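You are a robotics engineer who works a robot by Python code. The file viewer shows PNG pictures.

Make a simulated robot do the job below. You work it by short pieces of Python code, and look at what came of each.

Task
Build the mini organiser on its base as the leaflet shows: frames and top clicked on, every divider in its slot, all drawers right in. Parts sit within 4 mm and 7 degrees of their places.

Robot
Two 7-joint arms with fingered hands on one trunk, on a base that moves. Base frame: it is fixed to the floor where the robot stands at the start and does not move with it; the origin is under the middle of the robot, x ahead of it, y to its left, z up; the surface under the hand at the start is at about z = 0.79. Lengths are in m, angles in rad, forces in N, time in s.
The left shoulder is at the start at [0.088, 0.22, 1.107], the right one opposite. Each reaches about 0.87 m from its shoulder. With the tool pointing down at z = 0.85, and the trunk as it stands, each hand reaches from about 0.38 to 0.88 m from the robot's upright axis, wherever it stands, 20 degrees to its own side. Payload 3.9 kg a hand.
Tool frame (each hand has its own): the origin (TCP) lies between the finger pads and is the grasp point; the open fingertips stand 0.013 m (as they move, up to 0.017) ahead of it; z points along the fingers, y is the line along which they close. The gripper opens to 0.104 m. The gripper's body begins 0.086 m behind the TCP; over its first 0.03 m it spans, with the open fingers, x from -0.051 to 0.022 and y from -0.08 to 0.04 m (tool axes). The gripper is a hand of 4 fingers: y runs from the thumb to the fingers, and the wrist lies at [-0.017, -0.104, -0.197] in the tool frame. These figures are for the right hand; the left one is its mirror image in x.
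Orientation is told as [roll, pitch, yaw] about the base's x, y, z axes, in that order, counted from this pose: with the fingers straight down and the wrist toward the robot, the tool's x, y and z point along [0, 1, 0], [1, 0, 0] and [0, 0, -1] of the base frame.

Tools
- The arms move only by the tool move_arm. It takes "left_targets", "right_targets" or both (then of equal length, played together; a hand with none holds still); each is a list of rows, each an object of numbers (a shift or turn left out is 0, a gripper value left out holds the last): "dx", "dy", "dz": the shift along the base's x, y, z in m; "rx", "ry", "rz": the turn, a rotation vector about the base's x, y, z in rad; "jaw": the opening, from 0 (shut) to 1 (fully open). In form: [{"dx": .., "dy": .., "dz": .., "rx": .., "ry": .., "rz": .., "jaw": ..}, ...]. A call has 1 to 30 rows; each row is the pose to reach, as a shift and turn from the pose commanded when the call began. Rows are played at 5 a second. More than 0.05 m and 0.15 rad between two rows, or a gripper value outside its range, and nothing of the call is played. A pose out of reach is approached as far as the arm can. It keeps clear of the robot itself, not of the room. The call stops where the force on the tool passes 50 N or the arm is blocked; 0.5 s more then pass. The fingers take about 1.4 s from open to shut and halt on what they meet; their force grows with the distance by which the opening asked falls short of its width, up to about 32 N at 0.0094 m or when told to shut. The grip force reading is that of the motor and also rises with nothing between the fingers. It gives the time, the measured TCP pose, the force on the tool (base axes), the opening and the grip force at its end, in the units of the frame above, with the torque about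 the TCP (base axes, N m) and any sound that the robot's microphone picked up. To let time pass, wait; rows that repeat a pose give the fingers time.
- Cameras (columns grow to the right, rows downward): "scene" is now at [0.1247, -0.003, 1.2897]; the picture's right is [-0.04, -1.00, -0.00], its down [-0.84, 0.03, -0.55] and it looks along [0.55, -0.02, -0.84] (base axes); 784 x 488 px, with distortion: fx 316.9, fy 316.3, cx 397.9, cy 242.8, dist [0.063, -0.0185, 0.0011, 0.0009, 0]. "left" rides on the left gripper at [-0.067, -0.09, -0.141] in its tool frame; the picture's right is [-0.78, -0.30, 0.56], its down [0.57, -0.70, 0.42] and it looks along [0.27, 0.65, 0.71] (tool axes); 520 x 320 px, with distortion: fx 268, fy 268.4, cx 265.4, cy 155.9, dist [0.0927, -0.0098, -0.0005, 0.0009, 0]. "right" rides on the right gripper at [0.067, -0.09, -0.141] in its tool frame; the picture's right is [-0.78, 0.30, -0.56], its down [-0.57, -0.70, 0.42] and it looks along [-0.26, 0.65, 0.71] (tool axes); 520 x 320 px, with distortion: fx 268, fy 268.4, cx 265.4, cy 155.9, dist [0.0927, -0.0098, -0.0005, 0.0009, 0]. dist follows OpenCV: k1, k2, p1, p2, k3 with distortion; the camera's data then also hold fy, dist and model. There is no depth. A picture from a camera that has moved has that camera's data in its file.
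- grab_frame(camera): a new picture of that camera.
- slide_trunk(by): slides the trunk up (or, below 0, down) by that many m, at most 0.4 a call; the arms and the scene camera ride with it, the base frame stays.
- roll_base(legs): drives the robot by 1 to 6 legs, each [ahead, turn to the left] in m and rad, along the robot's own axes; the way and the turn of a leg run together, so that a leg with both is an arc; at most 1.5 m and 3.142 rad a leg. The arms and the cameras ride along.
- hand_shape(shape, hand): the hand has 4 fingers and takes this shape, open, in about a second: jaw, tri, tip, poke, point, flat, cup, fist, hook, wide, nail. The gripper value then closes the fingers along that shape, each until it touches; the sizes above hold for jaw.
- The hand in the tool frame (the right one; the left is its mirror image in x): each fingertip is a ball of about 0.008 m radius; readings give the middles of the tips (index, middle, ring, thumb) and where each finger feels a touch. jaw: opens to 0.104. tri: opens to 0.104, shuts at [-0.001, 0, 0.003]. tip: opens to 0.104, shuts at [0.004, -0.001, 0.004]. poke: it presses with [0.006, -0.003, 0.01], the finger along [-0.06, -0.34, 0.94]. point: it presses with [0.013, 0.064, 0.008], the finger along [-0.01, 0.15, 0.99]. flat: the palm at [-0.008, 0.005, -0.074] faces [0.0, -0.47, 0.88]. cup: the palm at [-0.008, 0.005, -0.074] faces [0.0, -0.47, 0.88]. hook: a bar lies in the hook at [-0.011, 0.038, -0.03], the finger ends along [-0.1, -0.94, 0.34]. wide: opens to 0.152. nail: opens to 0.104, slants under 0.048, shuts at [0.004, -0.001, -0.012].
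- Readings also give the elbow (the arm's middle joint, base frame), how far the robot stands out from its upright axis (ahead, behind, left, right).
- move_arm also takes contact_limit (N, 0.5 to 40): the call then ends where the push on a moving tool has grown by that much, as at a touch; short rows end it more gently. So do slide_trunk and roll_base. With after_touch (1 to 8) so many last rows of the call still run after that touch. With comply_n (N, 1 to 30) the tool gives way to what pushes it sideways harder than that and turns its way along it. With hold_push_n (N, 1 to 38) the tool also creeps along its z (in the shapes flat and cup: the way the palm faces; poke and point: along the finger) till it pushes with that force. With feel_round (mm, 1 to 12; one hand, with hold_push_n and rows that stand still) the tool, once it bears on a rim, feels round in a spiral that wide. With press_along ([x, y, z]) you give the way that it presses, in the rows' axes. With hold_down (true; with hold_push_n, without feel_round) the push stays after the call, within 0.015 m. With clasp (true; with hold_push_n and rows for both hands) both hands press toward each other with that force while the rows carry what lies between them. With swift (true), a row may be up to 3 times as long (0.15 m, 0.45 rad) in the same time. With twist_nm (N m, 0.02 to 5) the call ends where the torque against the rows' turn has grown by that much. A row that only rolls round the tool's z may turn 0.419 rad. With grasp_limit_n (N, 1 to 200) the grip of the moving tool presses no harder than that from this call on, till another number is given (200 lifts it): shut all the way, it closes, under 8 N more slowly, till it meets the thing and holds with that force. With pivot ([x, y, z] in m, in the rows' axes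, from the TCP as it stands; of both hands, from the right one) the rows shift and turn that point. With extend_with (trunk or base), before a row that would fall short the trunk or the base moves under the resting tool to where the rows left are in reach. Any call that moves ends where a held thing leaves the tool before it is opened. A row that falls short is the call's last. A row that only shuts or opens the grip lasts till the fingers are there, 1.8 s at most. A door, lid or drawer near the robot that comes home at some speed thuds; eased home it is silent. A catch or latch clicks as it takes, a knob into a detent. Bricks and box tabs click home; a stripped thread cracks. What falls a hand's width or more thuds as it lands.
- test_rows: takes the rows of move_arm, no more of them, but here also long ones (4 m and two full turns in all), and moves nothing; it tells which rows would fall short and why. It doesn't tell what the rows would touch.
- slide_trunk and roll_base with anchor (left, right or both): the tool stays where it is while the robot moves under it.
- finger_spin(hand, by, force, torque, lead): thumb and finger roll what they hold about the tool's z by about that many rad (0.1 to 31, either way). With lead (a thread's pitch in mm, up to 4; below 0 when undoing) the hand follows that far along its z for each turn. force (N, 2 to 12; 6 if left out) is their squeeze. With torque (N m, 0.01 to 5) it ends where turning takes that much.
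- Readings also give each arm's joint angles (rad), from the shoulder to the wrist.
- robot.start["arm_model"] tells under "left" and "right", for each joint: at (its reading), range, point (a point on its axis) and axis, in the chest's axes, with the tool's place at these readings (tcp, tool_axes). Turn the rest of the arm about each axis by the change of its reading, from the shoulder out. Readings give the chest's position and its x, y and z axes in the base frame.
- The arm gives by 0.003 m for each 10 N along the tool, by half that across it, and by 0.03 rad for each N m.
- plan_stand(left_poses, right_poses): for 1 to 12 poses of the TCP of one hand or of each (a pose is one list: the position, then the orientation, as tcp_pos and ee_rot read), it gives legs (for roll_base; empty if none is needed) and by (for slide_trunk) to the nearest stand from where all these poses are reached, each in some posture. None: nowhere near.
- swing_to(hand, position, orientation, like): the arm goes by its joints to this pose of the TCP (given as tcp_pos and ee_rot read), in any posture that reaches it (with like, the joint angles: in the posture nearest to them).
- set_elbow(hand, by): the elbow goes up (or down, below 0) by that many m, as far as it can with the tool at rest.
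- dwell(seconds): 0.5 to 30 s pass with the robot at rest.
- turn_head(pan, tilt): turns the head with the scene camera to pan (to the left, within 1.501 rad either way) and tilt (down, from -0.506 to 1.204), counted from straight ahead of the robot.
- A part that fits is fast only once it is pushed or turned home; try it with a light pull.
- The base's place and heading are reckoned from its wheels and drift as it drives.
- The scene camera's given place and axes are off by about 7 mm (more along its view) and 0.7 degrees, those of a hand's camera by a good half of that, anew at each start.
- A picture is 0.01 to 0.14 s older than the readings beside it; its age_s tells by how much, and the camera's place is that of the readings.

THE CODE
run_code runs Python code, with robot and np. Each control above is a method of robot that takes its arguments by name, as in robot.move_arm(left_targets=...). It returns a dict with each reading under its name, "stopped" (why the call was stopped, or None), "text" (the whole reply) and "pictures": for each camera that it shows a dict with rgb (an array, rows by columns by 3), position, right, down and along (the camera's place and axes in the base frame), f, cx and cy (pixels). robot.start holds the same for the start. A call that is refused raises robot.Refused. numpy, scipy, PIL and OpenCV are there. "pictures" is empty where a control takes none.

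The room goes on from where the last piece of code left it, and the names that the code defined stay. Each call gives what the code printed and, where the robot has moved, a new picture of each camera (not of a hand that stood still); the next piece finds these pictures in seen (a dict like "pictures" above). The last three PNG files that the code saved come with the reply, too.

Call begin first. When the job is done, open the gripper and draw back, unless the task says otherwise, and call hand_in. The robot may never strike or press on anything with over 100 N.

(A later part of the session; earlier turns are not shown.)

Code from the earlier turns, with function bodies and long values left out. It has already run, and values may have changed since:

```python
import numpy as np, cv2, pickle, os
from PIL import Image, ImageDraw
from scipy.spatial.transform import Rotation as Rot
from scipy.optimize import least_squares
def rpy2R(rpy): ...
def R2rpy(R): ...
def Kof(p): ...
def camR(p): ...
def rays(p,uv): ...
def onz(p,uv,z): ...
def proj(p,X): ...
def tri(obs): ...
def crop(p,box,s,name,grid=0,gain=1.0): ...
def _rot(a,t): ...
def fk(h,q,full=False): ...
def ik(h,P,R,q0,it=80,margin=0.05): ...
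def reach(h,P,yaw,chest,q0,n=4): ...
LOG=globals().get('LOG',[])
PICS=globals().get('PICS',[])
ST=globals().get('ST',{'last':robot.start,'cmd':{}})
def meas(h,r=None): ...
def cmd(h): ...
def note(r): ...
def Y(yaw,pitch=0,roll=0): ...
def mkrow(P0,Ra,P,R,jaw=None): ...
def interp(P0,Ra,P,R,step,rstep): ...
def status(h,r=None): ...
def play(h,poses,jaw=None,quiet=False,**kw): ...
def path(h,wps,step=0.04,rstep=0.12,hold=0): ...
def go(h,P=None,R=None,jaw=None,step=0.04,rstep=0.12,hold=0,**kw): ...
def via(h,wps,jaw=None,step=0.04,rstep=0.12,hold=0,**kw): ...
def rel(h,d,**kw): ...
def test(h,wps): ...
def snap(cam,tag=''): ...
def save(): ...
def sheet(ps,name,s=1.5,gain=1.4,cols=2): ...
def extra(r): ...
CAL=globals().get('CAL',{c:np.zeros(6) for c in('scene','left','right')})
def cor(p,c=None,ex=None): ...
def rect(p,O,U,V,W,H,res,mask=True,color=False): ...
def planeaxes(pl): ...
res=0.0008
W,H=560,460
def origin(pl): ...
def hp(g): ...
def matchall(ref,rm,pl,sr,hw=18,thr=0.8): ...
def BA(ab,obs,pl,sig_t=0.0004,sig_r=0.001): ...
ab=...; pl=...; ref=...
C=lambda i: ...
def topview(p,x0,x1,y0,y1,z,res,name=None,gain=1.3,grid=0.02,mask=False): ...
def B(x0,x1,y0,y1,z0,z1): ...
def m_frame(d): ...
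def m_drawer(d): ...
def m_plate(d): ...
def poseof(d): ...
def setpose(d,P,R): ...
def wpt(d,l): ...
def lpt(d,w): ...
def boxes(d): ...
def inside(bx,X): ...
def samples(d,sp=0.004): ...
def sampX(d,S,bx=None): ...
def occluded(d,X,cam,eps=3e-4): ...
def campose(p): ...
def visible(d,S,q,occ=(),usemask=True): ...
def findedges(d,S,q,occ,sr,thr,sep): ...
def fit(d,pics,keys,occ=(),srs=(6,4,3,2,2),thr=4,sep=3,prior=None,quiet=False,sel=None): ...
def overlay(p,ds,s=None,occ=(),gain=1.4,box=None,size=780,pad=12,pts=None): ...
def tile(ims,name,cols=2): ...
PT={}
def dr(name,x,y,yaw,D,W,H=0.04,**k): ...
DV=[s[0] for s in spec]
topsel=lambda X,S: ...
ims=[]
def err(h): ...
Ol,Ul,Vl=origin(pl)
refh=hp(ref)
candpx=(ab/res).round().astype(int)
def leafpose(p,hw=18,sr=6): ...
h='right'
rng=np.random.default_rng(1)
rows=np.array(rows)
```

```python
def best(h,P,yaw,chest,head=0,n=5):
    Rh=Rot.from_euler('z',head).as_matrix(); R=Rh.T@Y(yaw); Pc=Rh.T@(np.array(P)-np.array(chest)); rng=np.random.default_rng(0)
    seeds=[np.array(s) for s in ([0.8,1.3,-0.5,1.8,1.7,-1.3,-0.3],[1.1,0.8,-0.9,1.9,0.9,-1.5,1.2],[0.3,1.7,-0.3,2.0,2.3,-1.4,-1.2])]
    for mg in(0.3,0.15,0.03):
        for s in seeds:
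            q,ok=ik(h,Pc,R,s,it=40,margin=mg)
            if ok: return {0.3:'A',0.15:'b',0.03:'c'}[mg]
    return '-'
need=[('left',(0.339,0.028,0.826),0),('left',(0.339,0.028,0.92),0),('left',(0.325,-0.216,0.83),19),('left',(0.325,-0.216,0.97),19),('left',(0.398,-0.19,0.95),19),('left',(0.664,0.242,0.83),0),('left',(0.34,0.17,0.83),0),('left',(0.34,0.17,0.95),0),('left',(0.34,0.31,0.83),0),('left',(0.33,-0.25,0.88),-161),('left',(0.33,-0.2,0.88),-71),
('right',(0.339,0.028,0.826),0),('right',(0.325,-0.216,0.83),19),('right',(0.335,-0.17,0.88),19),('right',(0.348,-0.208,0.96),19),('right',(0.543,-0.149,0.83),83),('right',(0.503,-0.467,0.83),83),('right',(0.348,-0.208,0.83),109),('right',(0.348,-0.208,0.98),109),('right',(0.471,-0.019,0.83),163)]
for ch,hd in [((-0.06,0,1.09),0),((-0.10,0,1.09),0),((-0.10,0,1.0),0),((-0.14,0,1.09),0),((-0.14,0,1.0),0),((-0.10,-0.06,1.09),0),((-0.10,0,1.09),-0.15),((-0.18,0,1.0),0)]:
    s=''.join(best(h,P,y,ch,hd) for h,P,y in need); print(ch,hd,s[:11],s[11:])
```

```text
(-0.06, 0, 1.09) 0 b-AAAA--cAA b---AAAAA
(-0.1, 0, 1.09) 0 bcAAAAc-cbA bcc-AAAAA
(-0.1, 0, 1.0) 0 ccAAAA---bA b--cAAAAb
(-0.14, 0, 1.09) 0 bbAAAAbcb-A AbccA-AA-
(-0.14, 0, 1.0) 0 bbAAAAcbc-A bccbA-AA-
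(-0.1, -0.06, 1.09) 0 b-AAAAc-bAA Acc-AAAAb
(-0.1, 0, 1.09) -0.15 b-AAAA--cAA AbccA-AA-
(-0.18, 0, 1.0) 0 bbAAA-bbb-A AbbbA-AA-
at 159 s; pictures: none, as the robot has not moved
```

```python
def chestT(l):
    A=np.array(l['chest axes'],float).T; u,s,vt=np.linalg.svd(A); return np.array(l['chest position'],float),u@vt
FKC={}
def fkw(h,l,c=None):
    c=FKC[h] if c is None else c
    P,R=fk(h,np.array(l[h+'_joint angles'])+c[:7]); cp,cR=chestT(l)
    return cp+cR@(P+c[7:10]+R@c[10:13]),cR@R
for h in('left','right'):
    L=[];seenp=set()
    for l in LOG:
        if h+'_joint angles' in l and tuple(l[h+'_joint angles']) not in seenp: seenp.add(tuple(l[h+'_joint angles'])); L.append(l)
    def f(c):
        r=[]
        for l in L:
            P,R=fkw(h,l,c); Pm,Rm=meas(h,l); r+=[(P-Pm)/0.0006,Rot.from_matrix(R@Rm.T).as_rotvec()/0.002]
        return np.r_[np.concatenate(r),c[:7]/0.001,c[7:]/0.0005]
    s=least_squares(f,np.zeros(13),x_scale=0.001); FKC[h]=s.x; r=f(s.x)[:-13].reshape(-1,6)
    print(h,len(L),(s.x*1000).round(2),(r.std(0)*[.6,.6,.6,2,2,2]).round(2))
MOUNT={}
for h in('left','right'):
    T=[];Q=[];seenp=set()
    for p in PICS:
        if p['cam']==h:
            P1,R1=meas(h,p['state']); P2,R2=fkw(h,p['state']); 
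            T.append((R1.T@(p['position']-P1)+R2.T@(p['position']-P2))/2); Q+=[R1.T@camR(p),R2.T@camR(p)]
    T=np.array(T); Rm=Rot.from_matrix(Q).mean(); MOUNT[h]=(T.mean(0),Rm.as_matrix())
    print(h,len(T),T.mean(0),T.std(0)*1000,(Rot.from_matrix(Q)*Rm.inv()).as_rotvec().std(0)*1000)
r=note(robot.roll_base(legs=[[-0.11,0]])); ST['cmd']={}; print(r['text'])
```

```text
left 62 [ 0.1  -0.31 -0.33  0.25 -0.06 -0.51  0.65  0.04 -0.14  0.14  0.7  -0.29  0.27] [0.98 0.9  0.84 1.14 1.39 1.53]
right 77 [ 0.57  0.11  0.23  0.76 -0.57 -0.4   1.54  0.5  -0.41 -0.21  0.85  0.04  0.22] [0.82 0.86 0.91 1.27 1.25 1.24]
left 15 [-0.0678 -0.0893 -0.141 ] [1.0043 0.746  0.7521] [1.6076 1.0894 1.2575]
right 32 [ 0.0667 -0.0901 -0.1398] [0.9811 0.8134 0.6195] [1.2341 1.4731 1.2823]
clock: 160.5
left_tcp_pos: [0.3187, 0.0477, 0.9826]
left_ee_rot: [-0.002, 0.004, -0.393]
left_ft_force: [0.3, 1.3, 0.6]
left_ft_torque: [0.01, 0.05, -0.01]
left_finger_gap: 0.0026
left_grip_force: 0.1
left_shape: jaw
left_fingertips: [[-0.008, 0.0103, 0.0044], [0.0115, 0.0092, 0.0041], [0.0304, 0.0088, -0.0002], [-0.0008, -0.0104, 0.0025]]
left_joint angles: [0.709, 0.545, -0.541, 2.512, 0.698, -2.007, 0.881]
left_elbow: [0.1747, 0.3347, 0.9197]
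right_tcp_pos: [0.4686, -0.3836, 1.021]
right_ee_rot: [0.0, -0.088, 0.44]
right_ft_force: [0.0, 0.3, -0.2]
right_ft_torque: [0.0, 0.02, 0.0]
right_finger_gap: 0.1039
right_grip_force: 0.0
right_shape: jaw
right_fingertips: [[0.0117, 0.0586, 0.0026], [-0.0107, 0.0599, 0.0044], [-0.0345, 0.06, -0.0005], [-0.0003, -0.0605, 0.0007]]
right_joint angles: [0.763, 1.808, -0.576, 1.883, 1.902, -0.922, -0.054]
right_elbow: [0.017, -0.4963, 1.1737]
trunk travel left (down, up): [-0.543, 0.397]
robot x, y, heading: [-0.1134, -0.0013, 0.006]
stands out: [0.659, 0.235, 0.408, 0.57]
chest position: [-0.1095, 0.0004, 1.0907]
chest axes: [[1.0, 0.0043, -0.001], [-0.0043, 1.0, 0.0001], [0.001, -0.0001, 1.0]]
head pan, tilt: [-0.038, 0.995]
at 161 s; pictures: scene, right, left
```

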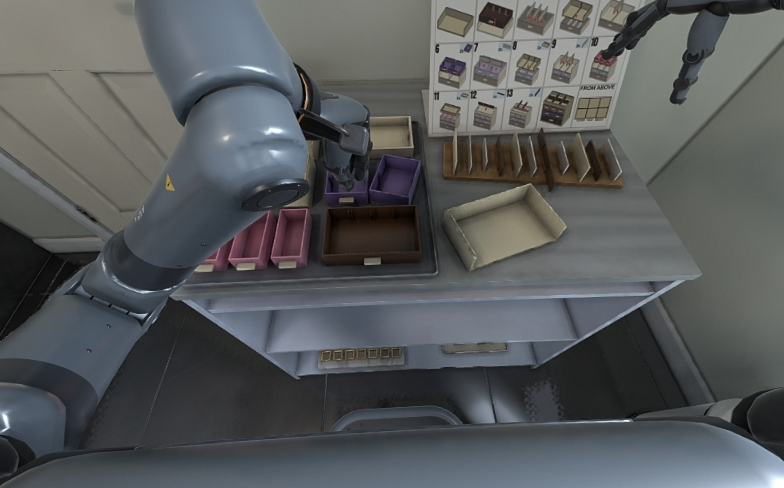

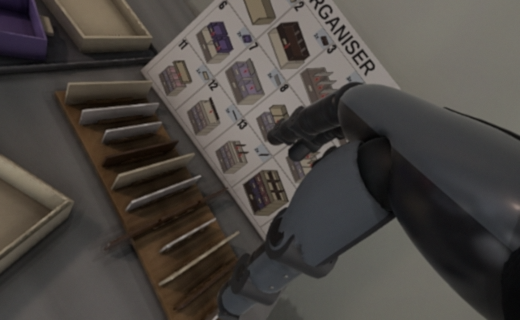

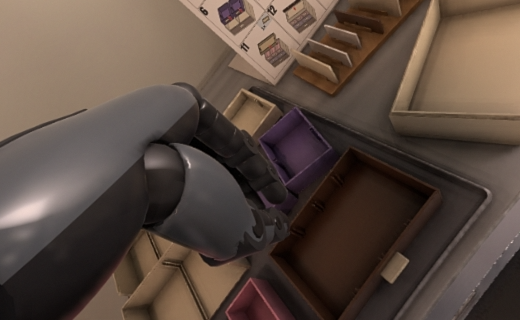

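```python
helper6=r'''
def avgpose(Ps,Rs): return np.mean(Ps,0),Rot.from_matrix(np.array(Rs)).mean().as_matrix()
def fused(h,l=None,p=None):
    l=l or ST['last']; P1,R1=meas(h,l); P2,R2=fkw(h,l); Ps=[P1,P2]; Rs=[R1,R2]
    if p is not None:
        t,Rm=MOUNT[h]; R3=camR(p)@Rm.T; Ps.append(p['position']-R3@t); Rs.append(R3)
    return avgpose(Ps,Rs)
def snap(cam,tag=''):
    r=robot.grab_frame(camera=cam); p=dict(r['pictures'][cam]); p['cam']=cam; p['tag']=tag; p['id']=len(PICS)
    p['state']={k:v for k,v in ST['last'].items() if k not in('pictures','arm_model','text')}
    if cam!='scene':
        p['cmd']=cmd(cam); P,R=fused(cam,p['state'],p); p['tcp']=(P,R); t,Rm=MOUNT[cam]
        p['raw']=(p['position'],camR(p)); p['position']=P+R@t; p['right'],p['down'],p['along']=(R@Rm).T
    PICS.append(p); return p
def dwell(s=0.5): return note(robot.dwell(seconds=s))
def shape(h,s): return note(robot.hand_shape(shape=s,hand=h))
'''
open('/workdir/h6.py','w').write(helper6); exec(helper6)
go('left',(0.50,0.0,1.0),Y(-35),jaw=1,hold=1); dwell()
for cam in('scene','left','right'):
    p=snap(cam,'reloc'); q,ex,n=leafpose(p,sr=12); q0=cor(p); Xc=np.array([0.68,-0.25,0.88])
    Rr=camR(q)@camR(q0).T; print(cam,n,ex.round(2),'world shift at leaflet',((q['position']+Rr@(Xc-q0['position'])-Xc)*1000).round(2),'rot mrad',(Rot.from_matrix(Rr).as_rotvec()*1000).round(2))
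```

```text
left t=162 P=[ 0.4959 -0.0007  1.0027] rpy=[  0.2   0.2 -34.8] err=[-4.1 -0.7  2.7] rerr=[0.2 0.  0.2] F=[0.4, 0.2, 0.4] T=[-0.03, 0.01, 0.0] gap=0.096 grip=0.0
scene 102 [ 1.59  1.78 -0.45  0.96 -0.15  0.25] world shift at leaflet [-1.42 -1.52 -0.  ] rot mrad [ 0.22 -0.97 -0.13]
left 38 [ 1.15 -0.8  -0.28  0.58 -0.74  0.12] world shift at leaflet [-0.57 -1.26  0.2 ] rot mrad [-0.14 -0.93 -0.1 ]
right 56 [ 0.39  2.4  -0.79 -0.56  0.2   1.68] world shift at leaflet [-1.12 -2.48 -0.41] rot mrad [ 0.88  0.27 -1.52]
at 166 s; pictures: scene, left
```

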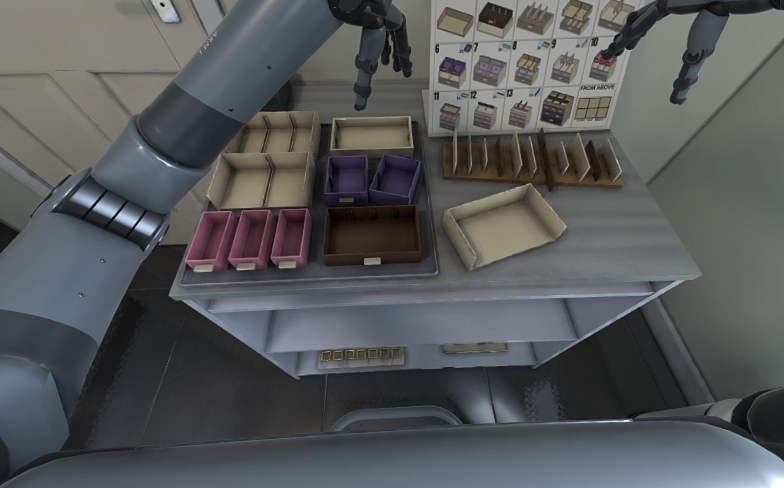

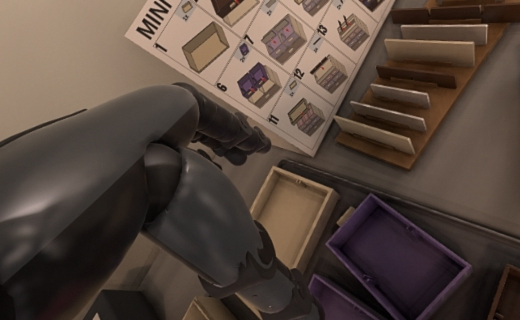

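```python
helper7=r'''
def handmask(p):
    h=p['cam']
    if h=='scene': return None
    m=np.ones((320,520),np.uint8); t,Rm=MOUNT[h]; c=CAL[h]
    q=dict(p,position=t+Rm@c[:3]); q['right'],q['down'],q['along']=(Rm@Rot.from_rotvec(c[3:]).as_matrix()).T
    mir=(lambda a: np.array(a,float)) if h=='right' else (lambda a: np.array(a,float)*[-1,1]+[532,0])
    cv2.fillPoly(m,[mir([(540,145),(440,98),(350,78),(328,88),(325,140),(295,175),(283,200),(300,265),(335,280),(345,255),(392,225),(440,290),(470,320),(540,320)]).astype(int)],0)
    tips=np.array(p['state'][h+'_fingertips']); uv=proj(q,tips); dp=(tips-q['position'])@camR(q)[:,2]
    def caps(a,ra,b,rb):
        for s in np.linspace(0,1,25): cv2.circle(m,tuple(int(v) for v in a+(b-a)*s),int(ra+(rb-ra)*s),0,-1)
    for k in range(3):
        if tips[k][2]>-0.03: caps(mir((335,115)),26,uv[k],268*0.0105/dp[k])
    caps(mir((315,215)),46,uv[3],268*0.0115/dp[3])
    return m
_snap0=snap
def snap(cam,tag=''):
    p=_snap0(cam,tag); m=handmask(p)
    if m is not None: p['mask']=m
    return p
def shift_all(dx,dy,dyaw=0,c=(0.4,-0.2)):
    Rz=Rot.from_euler('z',dyaw).as_matrix(); c=np.array([*c,0])
    for d in PT.values():
        P,R=poseof(d); setpose(d,Rz@(P-c)+c+[dx,dy,0],Rz@R)
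ANG=('yaw','roll','pitch')
def jfit(free,pics,static=(),occ=(),srs=(4,3,2,1.5),thr=4,sig=(0.0005,0.0012),quiet=False,sel={},sp=0.004):
    """free: list of (part, keys or {key:prior sd}); per-picture pose corrections are solved too"""
    free=[(d,k if isinstance(k,dict) else {a:(0.1 if a in ANG else 0.01) for a in k}) for d,k in free]
    parts=[d for d,_ in free]+[d for d in static if not any(d is e for e,_ in free)]; occ=list(occ)+[d for d in parts if not any(d is o for o in occ)]
    idx=[(i,k) for i,(d,ks) in enumerate(free) for k in ks]; n=len(idx); K=len(pics)
    x00=np.r_[[free[i][0].get(k,0) for i,k in idx],np.zeros(6*K)]
    pr=np.r_[[free[i][1][k] for i,k in idx],np.tile([sig[0]]*3+[sig[1]]*3,K)]; x=x00.copy()
    gs=[[cv2.GaussianBlur(p['rgb'][...,c].astype(np.float32),(0,0),0.5) for c in range(3)] for p in pics]
    def Q(k,x): return dict(cor(pics[k],ex=x[n+6*k:n+6*k+6]),_c=True,_g=gs[k])
    for sr in srs:
        SS=[]
        for d in parts:
            S=samples(d,sp)
            if d['name'] in sel: S=S[sel[d['name']](sampX(d,S),S)]
            SS.append(S)
        E=[[findedges(d,S,Q(k,x),occ,sr,thr,3) for d,S in zip(parts,SS)] for k in range(K)]
        def XW(x):
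            ds=[dict(d) for d in parts]
            for j,(i,k) in enumerate(idx): ds[i][k]=x[j]
            return [wpt(d,sampX(d,S)) for d,S in zip(ds,SS)]
        U=[np.vstack([e[1] for e in Ek]) for Ek in E]; N=[np.vstack([e[2] for e in Ek]) for Ek in E]; w0=np.concatenate([e[3] for Ek in E for e in Ek])
        def rk(k,q,X): return ((proj(q,np.vstack([Xi[e[0]] for Xi,e in zip(X,E[k])]))-U[k])*N[k]).sum(1)
        off=np.cumsum([0]+[len(u) for u in U])
        for it in range(4):
            X=XW(x); qs=[Q(k,x) for k in range(K)]; r=np.concatenate([rk(k,qs[k],X) for k in range(K)]); J=np.zeros((len(r),len(x)))
            for j in range(len(x)):
                y=x.copy(); y[j]+=1e-6
                if j<n: X2=XW(y); J[:,j]=(np.concatenate([rk(k,qs[k],X2) for k in range(K)])-r)/1e-6
                else: k=(j-n)//6; J[off[k]:off[k+1],j]=(rk(k,Q(k,y),X)-r[off[k]:off[k+1]])/1e-6
            w=w0/(1+(r/(0.25*sr))**2)/1.5
            Hs=J.T@(J*w[:,None])+np.diag(1/pr**2); x=x-np.linalg.solve(Hs,J.T@(w*r)+(x-x00)/pr**2)
        for j,(i,k) in enumerate(idx): free[i][0][k]=float(x[j])
    sd=np.sqrt(np.diag(np.linalg.inv(Hs)))
    for k,p in enumerate(pics): p['ex']=x[n+6*k:n+6*k+6].copy()
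    if not quiet:
        for i,(d,ks) in enumerate(free):
            print(' ',d['name'],' '.join((f"{k}={np.degrees(d[k]):.2f}({np.degrees(sd[j]):.2f})" if k in ANG else f"{k}={d[k]*1000:.1f}({sd[j]*1000:.1f})") for j,(ii,k) in enumerate(idx) if ii==i),'n',[len(Ek[i][0]) for Ek in E])
        print('  med',round(float(np.median(np.abs(r))),2),'pic shifts',[(p['ex'][:3]*1000).round(1).tolist() for p in pics])
def toolof(p):
    """tool pose from a hand picture with its fitted correction"""
    q0=cor(p,ex=np.zeros(6)); q=cor(p); Rr=camR(q)@camR(q0).T; P,R=p['tcp']
    return q['position']+Rr@(P-q0['position']),Rr@R
def relpose(d,o):
    P,R=poseof(d); Po,Ro=poseof(o); return (Ro.T@(P-Po)),Rot.from_matrix(Ro.T@R).as_euler('xyz')
def prel(d,o):
    p,e=relpose(d,o); print(f"  {d['name']} in {o['name']}: xyz={(p*1000).round(1)} rpy={np.degrees(e).round(2)}")
def settle(h,amp=0.003,**kw):
    P,R=cmd(h); dirs=np.array([[1,1,.6],[-1,-1,-.6],[1,-1,.6],[-1,1,-.6]]*3)
    poses=[(P+amp*(1-i/11)*dirs[i],R) for i in range(11)]+[(P,R)]*2
    play(h,poses,quiet=True,**kw)
def ferr(h):
    P,R=fused(h); Pc,Rc=cmd(h); return np.r_[(P-Pc)*1000,np.degrees(Rot.from_matrix(R@Rc.T).as_rotvec())].round(2)
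def tips(h):
    P,R=fused(h); return P+np.array(ST['last'][h+'_fingertips'])@R.T
def touch(h): return {k:v for k,v in ST['last'].items() if k.startswith(h) and 'touch' in k}
def save():
    pickle.dump(([{k:v for k,v in p.items() if k!='_g'} for p in PICS],LOG,PT,CAL,MOUNT,FKC),open('/workdir/state.pkl','wb'))
'''
open('/workdir/h7.py','w').write(helper7); exec(helper7)
shift_all(0.001,0.0016); Ol=Ol+[0.001,0.0016,0]
for n in ['brown','purA','purB','pink1','pink2','pink3']: PT[n].update(z=0.7925,H=0.037,t=0.0025,f=0.0025,D=0.103,hw=0.028,hl=0.012,hz=0.0245)
PT['brown']['W']=0.1675
for n in ['fr2','fr3']: PT[n].update(z=0.7925,H=0.0457,f=0.0052,t=0.0047,D=0.110,W=0.180,tg=0.0045)
PT['top'].update(z=0.7925,H=0.0302,f=0.0075,t=0.005,D=0.110,W=0.180)
go('right',(0.42,-0.30,0.95),Y(90),hold=1)
shape('left','wide')
b=PT['brown']; Pg=wpt(b,(0,-0.024,0.037-0.008))+[0,0,0.002]; print(Pg)
print(test('left',[((0.40,0.0,0.95),Y(0)),(Pg+[0,0,0.06],Y(0)),(Pg,Y(0))]))
```

```text
right t=170 P=[ 0.4207 -0.3018  0.9499] rpy=[ 0.   0.  89.7] err=[ 0.7 -1.8 -0.1] rerr=[ 0.   0.  -0.3] F=[0.1, 0.1, 0.1] T=[-0.02, 0.0, -0.01] gap=0.1039 grip=0.0
[0.3396 0.0058 0.8235]
every row is in reach
left fingertips at the last pose, as now bent (base frame): [[0.421, -0.01, 0.837], [0.421, 0.016, 0.836], [0.42, 0.042, 0.839], [0.256, 0.005, 0.837]]
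at 172 s; pictures: scene, right, left
```

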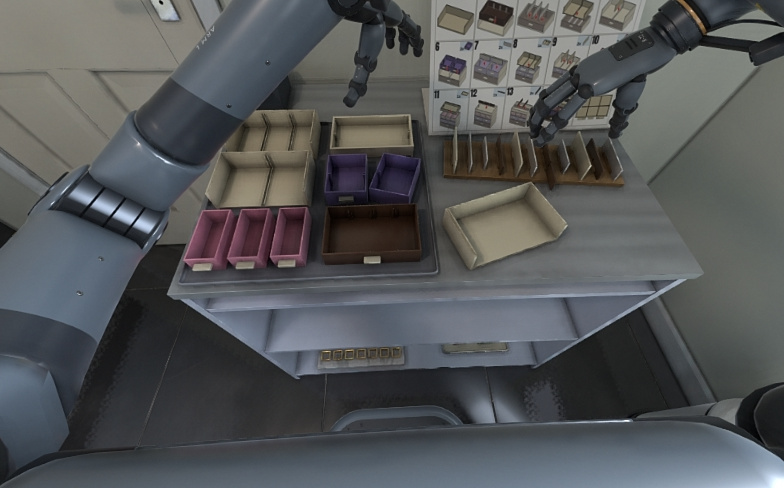

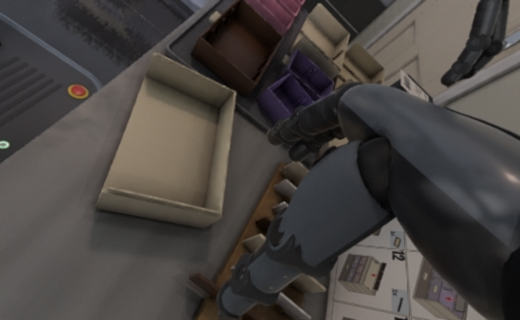

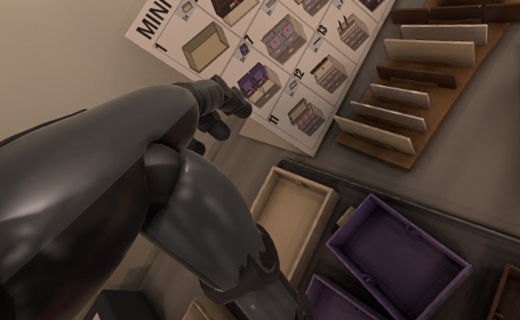

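```python
via('left',[((0.40,0.0,0.95),Y(0)),(Pg+[0,0,0.04],Y(0))],jaw=0.77,hold=1); settle('left'); dwell(); print(ferr('left'))
ps=[snap(c,'hover brown') for c in('left','scene','right')]
jfit([(PT['brown'],['x','y','yaw']),(PT['base'],['x','y','yaw'])],ps,occ=PT.values())
print(tips('left'))
m=ps[0]['mask']; Image.fromarray((ps[0]['rgb']*(0.5+0.9*m[...,None])).clip(0,255).astype(np.uint8)).resize((1040,640)).save('b.png')
tile([overlay(p,[PT['brown'],PT['base']],occ=PT.values(),pts=tips('left')) for p in ps],'a.png')
```

```text
left t=174 P=[0.3404 0.0053 0.8623] rpy=[ 0.2 -0.1  0.1] err=[ 0.8 -0.5 -1.2] rerr=[ 0.2 -0.1  0.1] F=[-0.1, 0.7, 0.6] T=[0.02, 0.03, 0.03] gap=0.1169 grip=0.0
[-0.66 -0.46 -0.44  0.21 -0.04  0.16]
  brown x=339.5(0.4) y=28.8(0.4) yaw=-0.00(0.17) n [179, 240, 323]
  base x=349.7(0.4) y=-207.1(0.4) yaw=18.74(0.11) n [131, 477, 519]
  med 0.35 pic shifts [[0.1, -0.1, -0.2], [0.0, 0.1, -0.1], [0.3, -0.1, 0.2]]
[[ 0.4036 -0.0074  0.8638]
 [ 0.405   0.016   0.8637]
 [ 0.4053  0.0414  0.8665]
 [ 0.2722  0.0051  0.8651]]
at 177 s; pictures: scene, left, b.png, a.png
```

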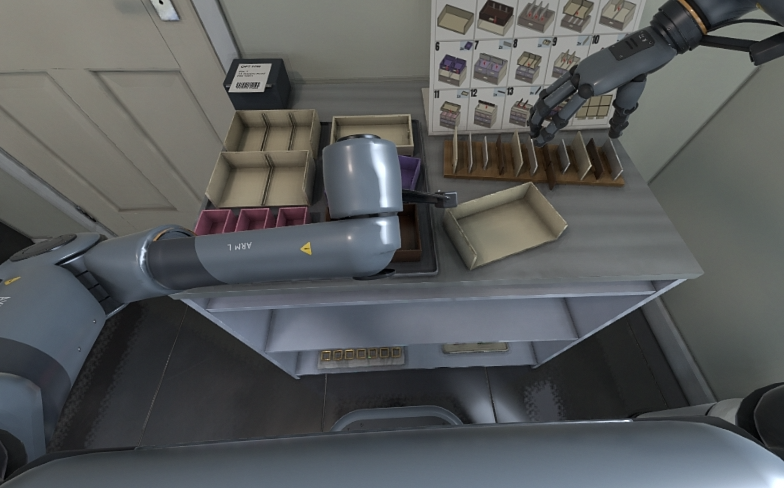

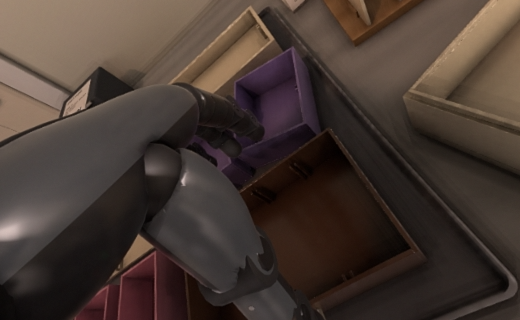

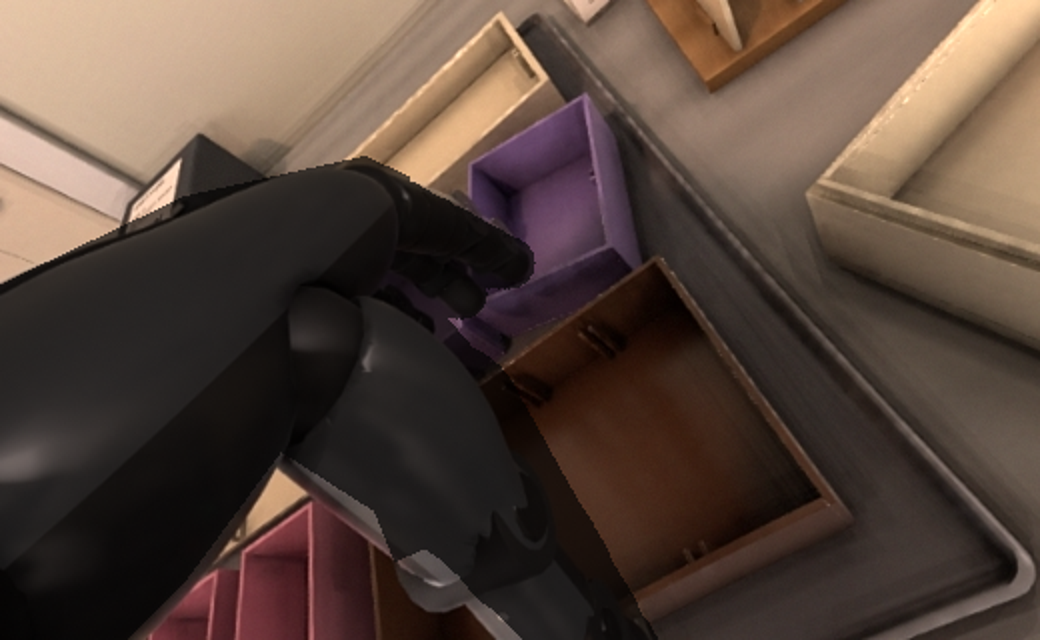

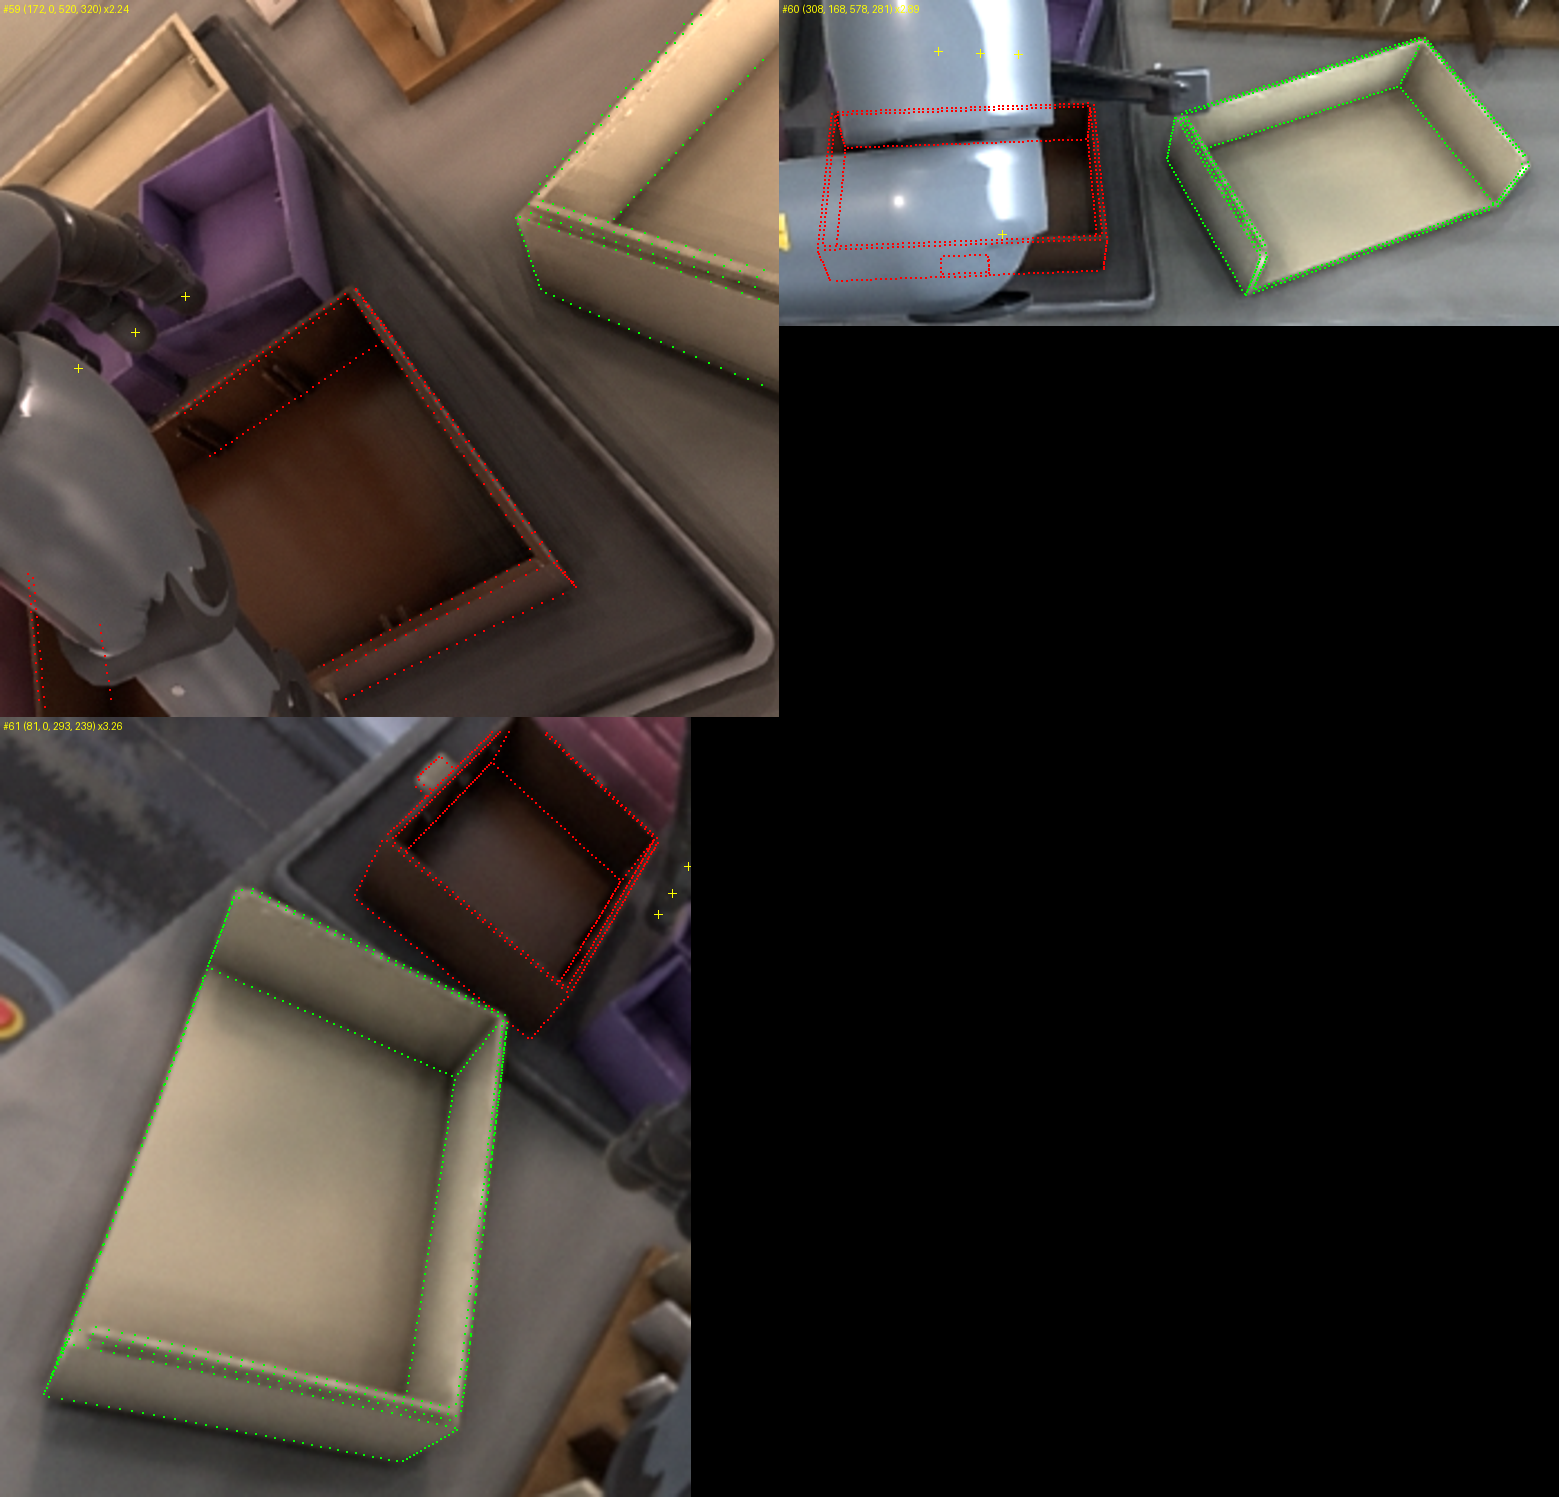

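```python
helper8=r'''
def armcaps(h,l):
    _,_,pts,_=fk(h,l[h+'_joint angles'],True); cp,cR=chestT(l); pts=cp+pts@cR.T; P,R=fused(h,l); s=1 if h=='right' else -1
    T=lambda v: P+R@(np.array(v)*[s,1,1]); tp=P+np.array(l[h+'_fingertips'])@R.T
    c=[(pts[1],pts[3],0.065),(pts[3],pts[5],0.052),(pts[5],pts[6],0.055),(pts[6],T((-0.015,-0.055,-0.14)),0.042),(T((-0.015,-0.055,-0.14)),T((-0.012,0.005,-0.09)),0.038),(T((0.067,-0.09,-0.141)),T((0.0,-0.07,-0.16)),0.022)]
    for k,x in enumerate((0.011,-0.011,-0.033)):
        kn=T((x,0.028,-0.08)); mid=(kn+tp[k])/2+R[:,1]*0.008; c+=[(kn,mid,0.012),(mid,tp[k],0.011)]
    kn=T((0.0,-0.04,-0.09)); mid=kn*0.4+tp[3]*0.6-R[:,1]*0.008; c+=[(kn,mid,0.018),(mid,tp[3],0.012)]
    return c
_snap1=snap
def snap(cam,tag=''):
    p=_snap1(cam,tag); caps=[]
    for h in('left','right'):
        if h!=cam: caps+=armcaps(h,p['state'])
    p['caps']=np.array([np.r_[a+(b-a)*s,r] for a,b,r in caps for s in np.linspace(0,1,int(np.linalg.norm(b-a)/r*2.5)+2)]); return p
_vis0=visible
def visible(d,S,q,occ=(),usemask=True):
    v,X,uv=_vis0(d,S,q,occ,usemask)
    if 'caps' in q and v.any():
        c=q['caps']; o=q['position']; D=X[v]-o; L=np.linalg.norm(D,axis=1); D=D/L[:,None]
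        t=np.clip(D@(c[:,:3]-o).T,0,L[:,None]); dist2=((c[:,:3]-o)**2).sum(1)[None]-2*t*(D@(c[:,:3]-o).T)+t*t
        v[v]=~(dist2<c[:,3]**2).any(1)
    return v,X,uv
GR={}
def attach(h,n,tool=None):
    P,R=tool or fused(h); Pp,Rp=poseof(PT[n]); GR[h]=(n,R.T@(Pp-P),R.T@Rp)
def follow(h,tool=None):
    n,t,Rr=GR[h]; P,R=tool or fused(h); setpose(PT[n],P+R@t,R@Rr)
def toolfor(h,Pp,Rp):
    n,t,Rr=GR[h]; R=Rp@Rr.T; return np.array(Pp)-R@t,R
def target(o,l,yaw=0):
    P,R=poseof(o); return wpt(o,l),R@Rot.from_euler('z',yaw).as_matrix()
def carry(h,Pp,Rp,**kw):
    r=go(h,*toolfor(h,Pp,Rp),**kw); follow(h); return r
def gtext(h): return ' | '.join(l for l in ST['last']['text'].split('\n') if l.startswith(h) and any(k in l for k in('touch','gap','grip','fingertips','feel')))
'''
open('/workdir/h8.py','w').write(helper8); exec(helper8)
b=PT['brown']; Pg=wpt(b,(0.0005,-0.024,0.037-0.008))+[0,0,0.002]
go('left',Pg,Y(0),step=0.005,contact_limit=3,hold=1); print(ferr('left'))
rel('left',(0,0,0),jaw=0.6,hold=4,grasp_limit_n=14); print(gtext('left'))
attach('left','brown')
rel('left',(0,0,0.02),step=0.005,hold=1); follow('left'); dwell(); print(gtext('left'))
ps=[snap(c,'lift brown') for c in('left','scene','right')]
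print(PT['brown']['x'],PT['brown']['y'],PT['brown']['z'])
jfit([(PT['brown'],['x','y','z','yaw','roll','pitch'])],ps,static=[PT['base']],occ=PT.values())
tile([overlay(p,[PT['brown']],occ=PT.values(),pts=tips('left')) for p in ps[::2]],'a.png')
```

```text
left t=179 P=[0.3405 0.0033 0.8236] rpy=[0.2 0.1 0.1] err=[ 0.5 -1.5  0.1] rerr=[0.2 0.1 0.1] F=[0.3, 0.7, 0.4] T=[0.04, 0.0, 0.01] gap=0.1169 grip=0.1
[ 0.22 -1.4   0.4   0.17  0.02  0.1 ]
left t=181 P=[0.3407 0.005  0.8261] rpy=[ 0.1 -0.3  0.3] err=[0.7 0.2 2.6] rerr=[ 0.1 -0.3  0.3] F=[0.9, -0.3, 2.8] T=[-0.05, -0.04, 0.03] gap=0.1038 grip=14.0
left_finger_gap: 0.1038 | left_grip_force: 14.0 | left_fingertips: [[-0.0124, 0.0599, 0.0027], [0.0113, 0.0585, 0.0035], [0.0345, 0.057, 0.0], [-0.0005, -0.0603, 0.0006]] | left_touch: [[-0.0118, 0.0508, -0.0067], [0.0118, 0.0505, 0.0036], [0.0353, 0.052, -0.0004], [-0.0008, -0.0531, -0.0062]]
left t=182 P=[0.3397 0.0042 0.8429] rpy=[0.2 0.  0.1] err=[-0.3 -0.6 -0.6] rerr=[0.2 0.  0.1] F=[-0.1, -0.2, -1.2] T=[-0.05, 0.01, -0.01] gap=0.0965 grip=13.9
left_finger_gap: 0.0972 | left_grip_force: 14.1 | left_fingertips: [[-0.0124, 0.0599, 0.0027], [0.0113, 0.0585, 0.0035], [0.0353, 0.0582, -0.0005], [-0.0002, -0.0601, 0.0009]] | left_touch: [[-0.0119, 0.0518, -0.0063], [0.0111, 0.0516, 0.0035], [0.0348, 0.0521, 0.0003], [-0.0007, -0.0524, -0.0058]]
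0.3383659545282094 0.028426095029599627 0.8100145736329866
  brown x=339.3(0.4) y=27.8(0.2) z=811.8(0.4) yaw=0.27(0.15) roll=-0.86(0.19) pitch=-0.58(0.33) n [178, 89, 184]
  med 0.29 pic shifts [[0.1, -0.5, -0.2], [0.0, 0.1, -0.1], [0.4, 0.0, 0.0]]
at 183 s; pictures: scene, left, a.png
```

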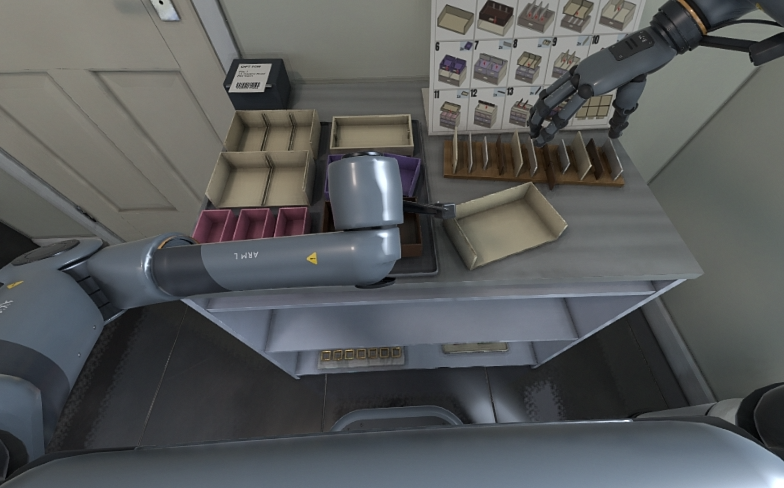

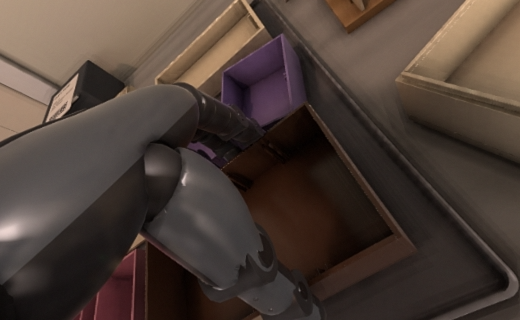

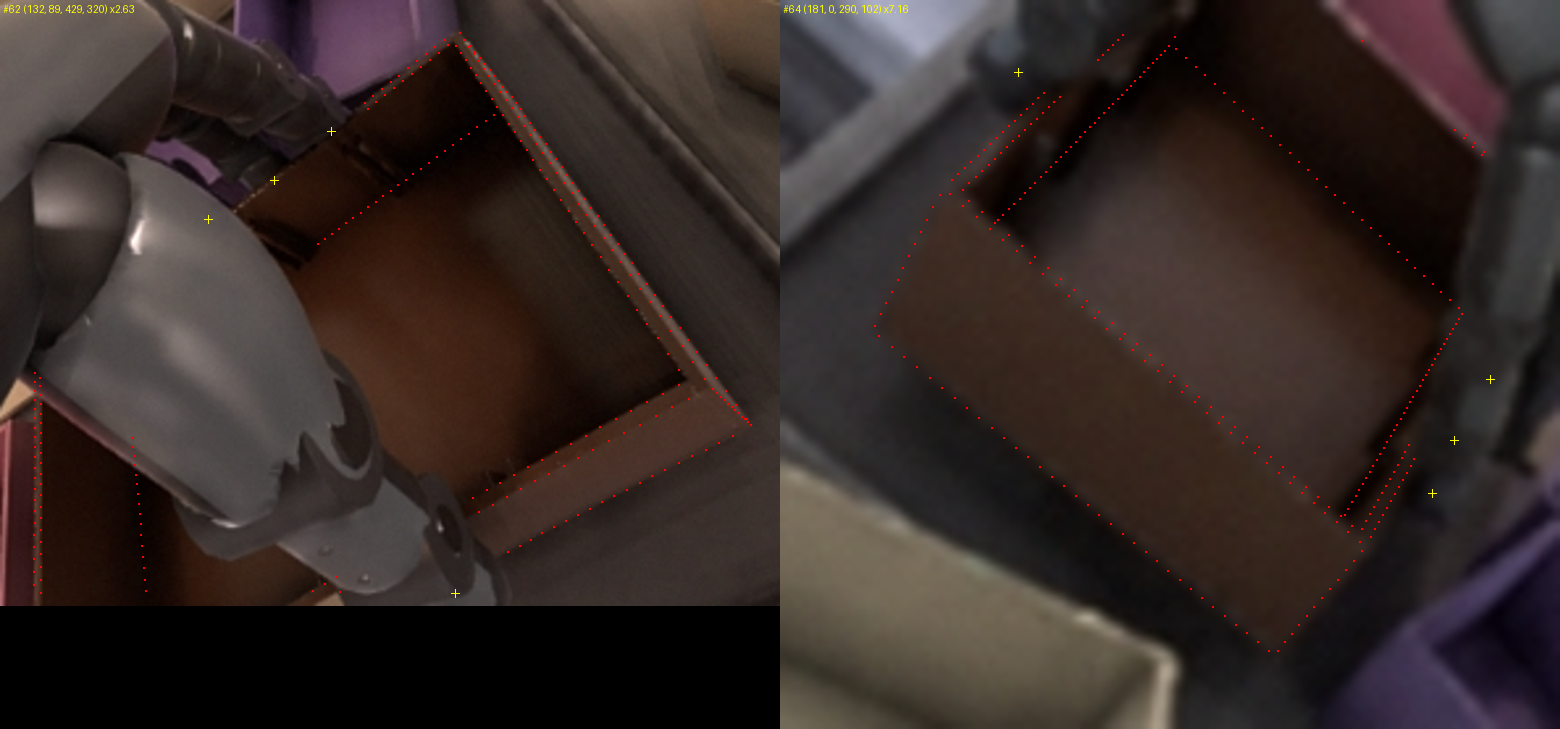

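```python
attach('left','brown',toolof(ps[0]))
go('right',(0.42,-0.43,0.92),Y(85))
rel('left',(0,0,0.05),step=0.02)
bs=PT['base']
Pt,Rt=target(bs,(-0.030,0,0.051+0.012))
carry('left',Pt,Rt,step=0.025,rstep=0.06,hold=1)
Pt,Rt=target(bs,(-0.030,0,0.051+0.005))
carry('left',Pt,Rt,step=0.004); settle('left',0.002); dwell(); follow('left'); print(ferr('left'),gtext('left'))
ps=[snap(c,'hover brown') for c in('left','scene','right')]
prel(PT['brown'],bs)
jfit([(PT['brown'],['x','y','z','yaw','roll','pitch']),(bs,dict(x=.001,y=.001,yaw=.005))],ps,occ=PT.values()); prel(PT['brown'],bs)
tile([overlay(p,[PT['brown'],bs],occ=PT.values()) for p in ps],'a.png')
```

```text
right t=184 P=[ 0.4211 -0.4293  0.9197] rpy=[-0.1  0.2 85.3] err=[ 1.1  0.7 -0.3] rerr=[-0.2 -0.   0.3] F=[-0.6, 0.2, -0.7] T=[-0.01, 0.0, 0.05] gap=0.1039 grip=0.1
left t=185 P=[0.3387 0.0039 0.8925] rpy=[0.2 0.  0.1] err=[-1.3 -0.9 -1. ] rerr=[0.2 0.  0.1] F=[0.2, 0.9, -1.9] T=[-0.02, 0.0, 0.0] gap=0.0967 grip=14.1
left t=188 P=[ 0.3297 -0.2425  0.8841] rpy=[ 1.   0.5 18.5] err=[-0.  -2.6  1. ] rerr=[-0.   0.  -0.1] F=[0.4, -0.1, -0.4] T=[-0.01, -0.02, -0.01] gap=0.0952 grip=13.8
left t=189 P=[ 0.3289 -0.2408  0.8752] rpy=[ 1.1  0.5 18.6] err=[-0.8 -0.9 -0.9] rerr=[ 0.1  0.1 -0. ] F=[-0.4, -0.7, -0.7] T=[-0.04, -0.03, -0.01] gap=0.1023 grip=14.0
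[-0.57 -1.03  0.18  0.   -0.   -0.03] left_finger_gap: 0.1042 | left_grip_force: 13.4 | left_fingertips: [[-0.0119, 0.0596, 0.0024], [0.0107, 0.0583, 0.0035], [0.0345, 0.0576, 0.0013], [-0.0006, -0.0598, 0.0006]] | left_touch: [[-0.0117, 0.0522, -0.0038], [0.0116, 0.0521, 0.0034], [0.0349, 0.0525, 0.0008], [0.0002, -0.052, -0.005]]
  brown in base: xyz=[-30.8  -0.8  56.2] rpy=[ 0.   -0.   -0.03]
  brown x=320.5(0.4) y=-218.6(0.4) z=842.9(0.4) yaw=18.50(0.13) roll=-0.50(0.19) pitch=0.95(0.28) n [171, 212, 166]
  base x=349.6(0.5) y=-207.6(0.4) yaw=18.75(0.14) n [164, 203, 207]
  med 0.33 pic shifts [[-0.1, -0.3, 0.1], [-0.1, 0.1, 0.0], [-0.1, -0.1, -0.0]]
  brown in base: xyz=[-31.1  -1.   53.7] rpy=[-0.5   0.95 -0.25]
at 193 s; pictures: scene, right, left, a.png
```

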